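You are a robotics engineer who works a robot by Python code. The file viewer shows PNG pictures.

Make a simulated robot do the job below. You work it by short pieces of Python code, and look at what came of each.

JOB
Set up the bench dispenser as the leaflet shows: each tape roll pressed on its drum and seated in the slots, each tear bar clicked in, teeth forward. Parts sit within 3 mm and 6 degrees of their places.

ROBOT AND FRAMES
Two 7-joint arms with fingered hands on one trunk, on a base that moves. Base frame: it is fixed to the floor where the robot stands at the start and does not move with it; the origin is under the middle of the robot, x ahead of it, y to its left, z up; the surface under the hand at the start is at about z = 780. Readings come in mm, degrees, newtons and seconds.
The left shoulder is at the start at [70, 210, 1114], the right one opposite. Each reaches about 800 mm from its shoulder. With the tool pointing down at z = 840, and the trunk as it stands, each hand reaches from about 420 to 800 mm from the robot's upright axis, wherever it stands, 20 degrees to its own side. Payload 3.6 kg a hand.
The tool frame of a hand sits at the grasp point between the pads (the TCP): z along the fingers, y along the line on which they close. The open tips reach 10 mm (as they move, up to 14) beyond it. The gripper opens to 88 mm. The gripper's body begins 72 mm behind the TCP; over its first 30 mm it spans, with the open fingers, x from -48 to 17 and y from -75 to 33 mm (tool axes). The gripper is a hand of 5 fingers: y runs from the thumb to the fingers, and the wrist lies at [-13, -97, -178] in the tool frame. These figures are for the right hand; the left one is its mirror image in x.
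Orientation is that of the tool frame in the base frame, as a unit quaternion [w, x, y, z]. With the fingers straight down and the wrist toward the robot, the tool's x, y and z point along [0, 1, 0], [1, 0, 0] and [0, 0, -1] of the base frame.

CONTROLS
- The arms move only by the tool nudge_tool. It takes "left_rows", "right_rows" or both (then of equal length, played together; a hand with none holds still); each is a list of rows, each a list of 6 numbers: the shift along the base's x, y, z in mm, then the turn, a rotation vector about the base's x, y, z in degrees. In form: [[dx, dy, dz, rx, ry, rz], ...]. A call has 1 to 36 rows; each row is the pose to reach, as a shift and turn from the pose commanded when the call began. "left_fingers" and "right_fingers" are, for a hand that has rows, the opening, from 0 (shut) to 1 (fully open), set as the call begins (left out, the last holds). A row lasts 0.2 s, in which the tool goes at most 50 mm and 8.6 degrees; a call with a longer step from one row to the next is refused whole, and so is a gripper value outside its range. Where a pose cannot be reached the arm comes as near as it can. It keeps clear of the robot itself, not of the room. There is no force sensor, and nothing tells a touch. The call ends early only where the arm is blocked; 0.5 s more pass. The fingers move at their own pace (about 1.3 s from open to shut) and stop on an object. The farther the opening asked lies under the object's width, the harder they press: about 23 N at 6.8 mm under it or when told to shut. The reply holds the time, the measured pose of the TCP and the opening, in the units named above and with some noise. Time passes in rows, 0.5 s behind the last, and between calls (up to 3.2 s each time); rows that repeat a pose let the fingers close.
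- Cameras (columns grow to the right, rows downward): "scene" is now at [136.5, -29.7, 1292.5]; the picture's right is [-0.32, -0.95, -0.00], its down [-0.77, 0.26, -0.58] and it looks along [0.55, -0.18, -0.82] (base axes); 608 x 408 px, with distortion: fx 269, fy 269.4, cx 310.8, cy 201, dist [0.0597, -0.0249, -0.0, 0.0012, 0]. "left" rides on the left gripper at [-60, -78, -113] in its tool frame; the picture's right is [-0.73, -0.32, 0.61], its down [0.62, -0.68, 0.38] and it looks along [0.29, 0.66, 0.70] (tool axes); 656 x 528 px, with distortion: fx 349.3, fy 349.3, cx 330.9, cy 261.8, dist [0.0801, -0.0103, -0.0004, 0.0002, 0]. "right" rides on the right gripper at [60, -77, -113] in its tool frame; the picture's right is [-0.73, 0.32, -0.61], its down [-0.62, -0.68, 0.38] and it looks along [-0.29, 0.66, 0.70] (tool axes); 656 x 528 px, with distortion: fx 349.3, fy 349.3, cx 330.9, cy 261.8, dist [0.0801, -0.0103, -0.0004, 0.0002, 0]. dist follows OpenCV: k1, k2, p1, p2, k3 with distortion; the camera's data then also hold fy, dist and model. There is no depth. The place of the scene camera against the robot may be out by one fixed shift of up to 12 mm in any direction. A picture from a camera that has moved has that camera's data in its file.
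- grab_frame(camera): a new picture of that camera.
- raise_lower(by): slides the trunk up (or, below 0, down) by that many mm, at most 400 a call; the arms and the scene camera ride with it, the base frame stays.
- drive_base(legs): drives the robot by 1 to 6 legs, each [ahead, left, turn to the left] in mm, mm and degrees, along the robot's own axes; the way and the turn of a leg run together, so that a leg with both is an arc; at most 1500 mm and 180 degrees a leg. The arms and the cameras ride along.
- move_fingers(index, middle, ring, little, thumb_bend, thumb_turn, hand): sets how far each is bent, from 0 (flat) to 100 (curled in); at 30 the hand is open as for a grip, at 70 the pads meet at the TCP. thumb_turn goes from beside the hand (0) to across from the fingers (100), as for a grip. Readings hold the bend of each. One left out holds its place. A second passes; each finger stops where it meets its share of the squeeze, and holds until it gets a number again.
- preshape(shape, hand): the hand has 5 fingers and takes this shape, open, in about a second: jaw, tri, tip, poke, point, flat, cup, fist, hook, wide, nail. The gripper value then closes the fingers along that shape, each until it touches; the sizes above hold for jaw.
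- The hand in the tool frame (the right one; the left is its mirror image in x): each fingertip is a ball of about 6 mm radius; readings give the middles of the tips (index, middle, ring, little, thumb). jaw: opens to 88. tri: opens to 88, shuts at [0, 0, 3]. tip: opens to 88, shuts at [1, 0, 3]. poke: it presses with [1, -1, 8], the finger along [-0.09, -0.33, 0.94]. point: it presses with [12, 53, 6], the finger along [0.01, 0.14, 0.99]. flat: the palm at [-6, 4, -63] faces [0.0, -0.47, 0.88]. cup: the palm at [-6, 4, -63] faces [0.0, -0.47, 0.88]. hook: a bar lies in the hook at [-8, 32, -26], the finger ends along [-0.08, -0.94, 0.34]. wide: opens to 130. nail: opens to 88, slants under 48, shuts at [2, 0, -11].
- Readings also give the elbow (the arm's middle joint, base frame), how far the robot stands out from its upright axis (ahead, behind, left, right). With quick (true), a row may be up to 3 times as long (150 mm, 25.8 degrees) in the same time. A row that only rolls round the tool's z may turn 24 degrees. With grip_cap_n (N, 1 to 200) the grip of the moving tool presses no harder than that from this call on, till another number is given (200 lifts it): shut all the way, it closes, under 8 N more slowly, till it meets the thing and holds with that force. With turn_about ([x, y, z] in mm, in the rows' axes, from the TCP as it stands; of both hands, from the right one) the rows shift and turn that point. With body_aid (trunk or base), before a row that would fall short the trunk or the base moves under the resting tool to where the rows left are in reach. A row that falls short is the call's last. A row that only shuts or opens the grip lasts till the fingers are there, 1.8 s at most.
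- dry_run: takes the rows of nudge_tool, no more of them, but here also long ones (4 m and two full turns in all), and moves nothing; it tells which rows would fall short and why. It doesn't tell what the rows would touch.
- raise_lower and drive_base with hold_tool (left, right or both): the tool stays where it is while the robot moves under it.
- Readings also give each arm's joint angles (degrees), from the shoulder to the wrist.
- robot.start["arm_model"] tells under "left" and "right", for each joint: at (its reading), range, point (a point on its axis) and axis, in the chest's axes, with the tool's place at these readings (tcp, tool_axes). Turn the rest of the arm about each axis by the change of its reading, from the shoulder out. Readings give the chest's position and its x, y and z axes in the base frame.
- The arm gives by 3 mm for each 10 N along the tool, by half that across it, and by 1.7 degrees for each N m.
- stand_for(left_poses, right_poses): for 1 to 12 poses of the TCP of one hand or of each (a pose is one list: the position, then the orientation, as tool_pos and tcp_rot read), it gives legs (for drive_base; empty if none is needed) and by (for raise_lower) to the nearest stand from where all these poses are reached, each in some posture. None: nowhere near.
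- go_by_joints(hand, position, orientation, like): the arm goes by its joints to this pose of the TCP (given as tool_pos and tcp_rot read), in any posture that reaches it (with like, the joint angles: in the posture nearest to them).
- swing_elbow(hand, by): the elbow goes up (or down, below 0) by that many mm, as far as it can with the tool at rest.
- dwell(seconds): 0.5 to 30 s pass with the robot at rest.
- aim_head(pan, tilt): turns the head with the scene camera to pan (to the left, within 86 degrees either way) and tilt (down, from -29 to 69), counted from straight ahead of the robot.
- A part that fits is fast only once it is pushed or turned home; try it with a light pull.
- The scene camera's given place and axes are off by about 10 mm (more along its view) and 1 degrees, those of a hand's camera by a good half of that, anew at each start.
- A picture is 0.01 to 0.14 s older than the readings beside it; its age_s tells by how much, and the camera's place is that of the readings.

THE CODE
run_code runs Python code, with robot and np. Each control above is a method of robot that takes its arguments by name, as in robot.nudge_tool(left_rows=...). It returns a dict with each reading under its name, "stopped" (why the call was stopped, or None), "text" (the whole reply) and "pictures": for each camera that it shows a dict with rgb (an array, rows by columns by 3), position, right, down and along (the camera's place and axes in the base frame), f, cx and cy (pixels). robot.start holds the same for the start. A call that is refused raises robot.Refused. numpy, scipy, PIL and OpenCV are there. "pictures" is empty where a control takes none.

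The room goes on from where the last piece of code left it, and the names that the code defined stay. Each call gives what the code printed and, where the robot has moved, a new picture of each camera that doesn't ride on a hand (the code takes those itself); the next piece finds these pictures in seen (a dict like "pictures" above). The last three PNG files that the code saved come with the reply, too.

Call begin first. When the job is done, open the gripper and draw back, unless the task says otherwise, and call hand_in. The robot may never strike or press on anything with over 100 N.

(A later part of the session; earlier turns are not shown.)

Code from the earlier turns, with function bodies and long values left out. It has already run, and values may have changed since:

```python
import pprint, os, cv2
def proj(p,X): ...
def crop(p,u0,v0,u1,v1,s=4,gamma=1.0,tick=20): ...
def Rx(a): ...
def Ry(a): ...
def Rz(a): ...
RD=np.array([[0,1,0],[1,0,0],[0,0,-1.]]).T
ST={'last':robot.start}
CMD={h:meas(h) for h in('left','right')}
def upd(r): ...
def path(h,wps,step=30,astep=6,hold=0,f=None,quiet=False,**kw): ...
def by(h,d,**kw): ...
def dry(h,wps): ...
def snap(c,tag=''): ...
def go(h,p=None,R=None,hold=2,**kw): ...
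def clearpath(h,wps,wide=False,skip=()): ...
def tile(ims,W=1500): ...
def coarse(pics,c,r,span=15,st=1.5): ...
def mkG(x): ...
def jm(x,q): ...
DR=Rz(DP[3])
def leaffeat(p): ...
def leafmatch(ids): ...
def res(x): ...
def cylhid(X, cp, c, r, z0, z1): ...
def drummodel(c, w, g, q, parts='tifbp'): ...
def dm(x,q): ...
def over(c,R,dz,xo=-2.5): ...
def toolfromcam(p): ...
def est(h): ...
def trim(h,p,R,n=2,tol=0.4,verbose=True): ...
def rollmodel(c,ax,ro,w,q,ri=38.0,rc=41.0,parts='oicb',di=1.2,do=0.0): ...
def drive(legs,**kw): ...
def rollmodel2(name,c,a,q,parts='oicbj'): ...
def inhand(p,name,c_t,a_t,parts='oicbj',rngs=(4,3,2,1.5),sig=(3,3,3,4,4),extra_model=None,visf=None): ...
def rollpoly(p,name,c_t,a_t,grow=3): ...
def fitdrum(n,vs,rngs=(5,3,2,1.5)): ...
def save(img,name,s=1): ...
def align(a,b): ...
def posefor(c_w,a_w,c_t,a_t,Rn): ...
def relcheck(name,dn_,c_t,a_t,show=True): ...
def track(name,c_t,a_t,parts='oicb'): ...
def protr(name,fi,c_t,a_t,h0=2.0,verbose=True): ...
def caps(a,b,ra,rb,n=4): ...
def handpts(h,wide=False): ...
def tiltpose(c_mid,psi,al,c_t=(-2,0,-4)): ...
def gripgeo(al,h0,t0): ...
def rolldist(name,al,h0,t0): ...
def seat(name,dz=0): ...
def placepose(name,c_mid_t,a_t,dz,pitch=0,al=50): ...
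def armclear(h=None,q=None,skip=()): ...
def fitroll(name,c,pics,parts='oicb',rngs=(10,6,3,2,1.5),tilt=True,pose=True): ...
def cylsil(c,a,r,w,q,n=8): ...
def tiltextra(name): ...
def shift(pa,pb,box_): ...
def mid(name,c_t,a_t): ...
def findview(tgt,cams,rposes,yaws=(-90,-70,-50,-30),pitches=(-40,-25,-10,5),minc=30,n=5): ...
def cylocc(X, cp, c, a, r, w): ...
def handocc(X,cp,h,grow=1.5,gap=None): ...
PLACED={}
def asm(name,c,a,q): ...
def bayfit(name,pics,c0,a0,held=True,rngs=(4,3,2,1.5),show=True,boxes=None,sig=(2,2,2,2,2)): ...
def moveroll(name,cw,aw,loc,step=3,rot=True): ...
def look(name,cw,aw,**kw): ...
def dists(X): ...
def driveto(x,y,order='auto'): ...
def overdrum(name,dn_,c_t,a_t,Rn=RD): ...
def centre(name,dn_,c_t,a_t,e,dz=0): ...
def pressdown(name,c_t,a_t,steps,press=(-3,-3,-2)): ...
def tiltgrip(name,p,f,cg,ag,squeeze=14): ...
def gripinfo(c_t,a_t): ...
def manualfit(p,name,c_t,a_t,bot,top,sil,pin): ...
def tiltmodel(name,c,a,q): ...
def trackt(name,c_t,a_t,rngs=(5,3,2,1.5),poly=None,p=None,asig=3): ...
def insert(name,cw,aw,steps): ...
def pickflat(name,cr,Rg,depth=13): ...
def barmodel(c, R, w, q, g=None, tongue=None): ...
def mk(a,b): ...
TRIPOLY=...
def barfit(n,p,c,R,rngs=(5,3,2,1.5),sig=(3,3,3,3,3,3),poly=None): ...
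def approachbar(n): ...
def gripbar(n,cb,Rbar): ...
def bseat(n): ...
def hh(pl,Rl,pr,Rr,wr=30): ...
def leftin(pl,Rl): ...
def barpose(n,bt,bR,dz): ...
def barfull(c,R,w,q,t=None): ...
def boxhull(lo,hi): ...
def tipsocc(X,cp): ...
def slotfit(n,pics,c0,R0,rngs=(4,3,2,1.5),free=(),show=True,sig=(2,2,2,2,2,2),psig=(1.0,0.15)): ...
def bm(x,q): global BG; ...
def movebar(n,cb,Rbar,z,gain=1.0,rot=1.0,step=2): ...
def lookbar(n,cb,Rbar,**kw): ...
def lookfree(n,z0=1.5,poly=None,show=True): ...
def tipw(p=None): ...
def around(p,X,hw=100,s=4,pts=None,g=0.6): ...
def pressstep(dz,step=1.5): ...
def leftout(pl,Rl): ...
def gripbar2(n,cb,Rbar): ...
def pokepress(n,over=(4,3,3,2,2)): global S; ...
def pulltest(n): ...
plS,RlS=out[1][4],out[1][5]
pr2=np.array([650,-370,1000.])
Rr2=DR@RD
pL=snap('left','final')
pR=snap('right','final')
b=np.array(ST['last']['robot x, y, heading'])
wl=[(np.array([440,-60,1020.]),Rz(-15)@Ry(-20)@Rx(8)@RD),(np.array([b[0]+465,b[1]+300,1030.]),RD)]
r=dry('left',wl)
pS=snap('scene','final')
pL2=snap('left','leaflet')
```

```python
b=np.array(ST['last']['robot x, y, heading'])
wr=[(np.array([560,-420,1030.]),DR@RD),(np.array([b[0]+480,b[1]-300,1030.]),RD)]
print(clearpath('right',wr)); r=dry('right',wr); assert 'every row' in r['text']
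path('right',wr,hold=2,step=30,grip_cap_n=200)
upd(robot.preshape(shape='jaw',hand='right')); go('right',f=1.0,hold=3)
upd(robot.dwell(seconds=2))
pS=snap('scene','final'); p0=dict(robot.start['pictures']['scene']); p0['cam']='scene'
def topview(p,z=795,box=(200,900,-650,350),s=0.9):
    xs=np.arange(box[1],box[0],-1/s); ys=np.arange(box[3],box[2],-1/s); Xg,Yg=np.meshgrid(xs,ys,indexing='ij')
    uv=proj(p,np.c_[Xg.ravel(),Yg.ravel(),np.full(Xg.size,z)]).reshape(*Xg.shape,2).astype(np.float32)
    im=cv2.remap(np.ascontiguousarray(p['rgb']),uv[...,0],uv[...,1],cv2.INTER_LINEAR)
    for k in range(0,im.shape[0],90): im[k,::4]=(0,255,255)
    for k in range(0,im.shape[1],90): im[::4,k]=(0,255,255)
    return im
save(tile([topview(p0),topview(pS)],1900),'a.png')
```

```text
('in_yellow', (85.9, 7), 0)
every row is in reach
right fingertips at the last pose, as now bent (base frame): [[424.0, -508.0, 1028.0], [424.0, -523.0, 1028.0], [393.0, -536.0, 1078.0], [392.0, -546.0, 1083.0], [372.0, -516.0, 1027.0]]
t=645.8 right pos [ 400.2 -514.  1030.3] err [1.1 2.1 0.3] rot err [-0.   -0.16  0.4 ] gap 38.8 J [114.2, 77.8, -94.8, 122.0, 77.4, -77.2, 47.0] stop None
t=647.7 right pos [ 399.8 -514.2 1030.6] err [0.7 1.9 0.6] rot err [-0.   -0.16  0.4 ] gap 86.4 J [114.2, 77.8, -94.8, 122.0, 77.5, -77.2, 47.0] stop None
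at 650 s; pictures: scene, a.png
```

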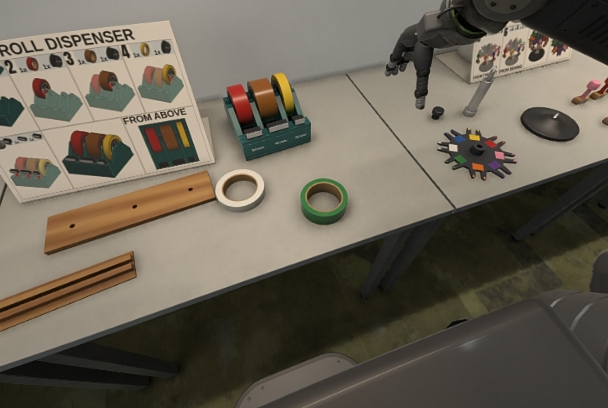

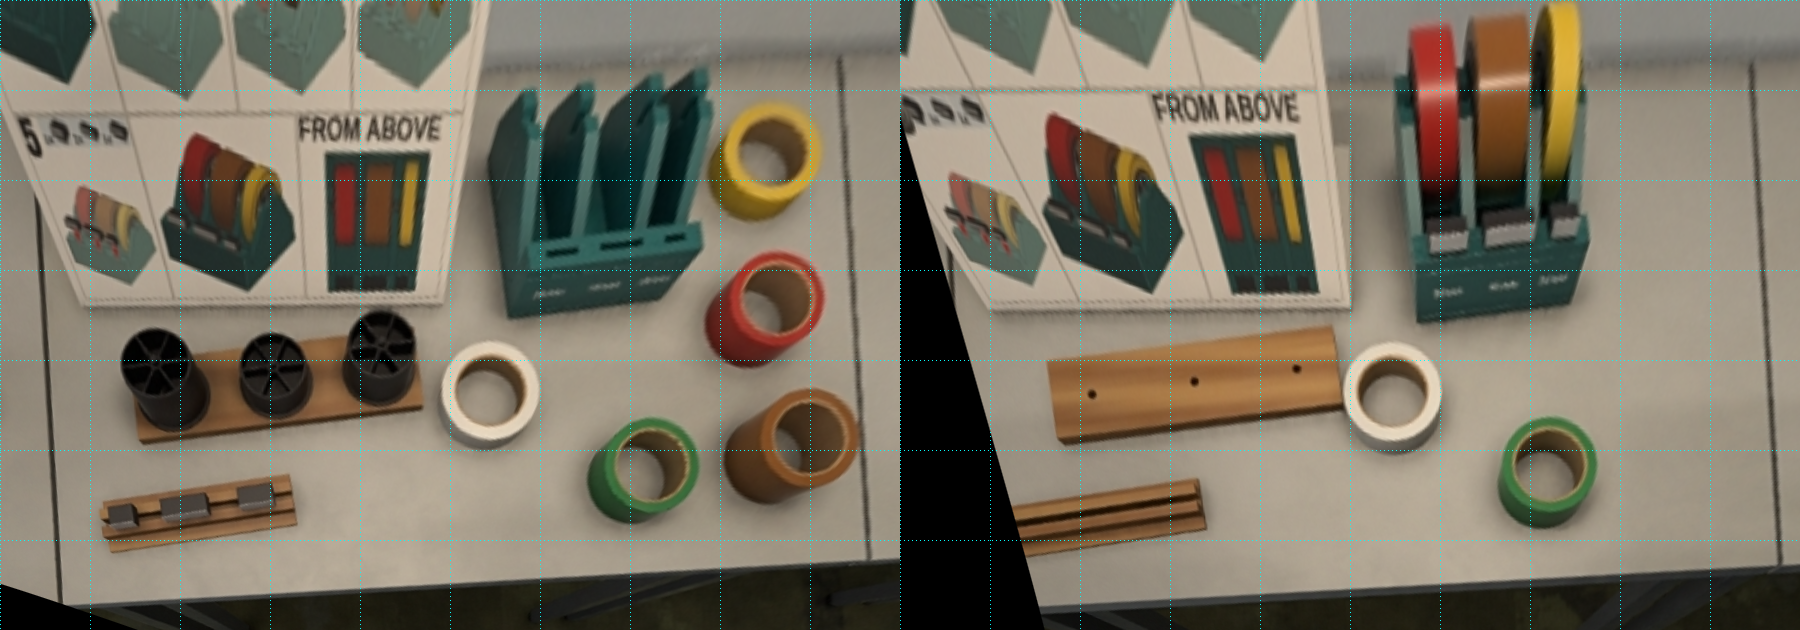

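Request:
hand_in()

```text
Handed in.
```

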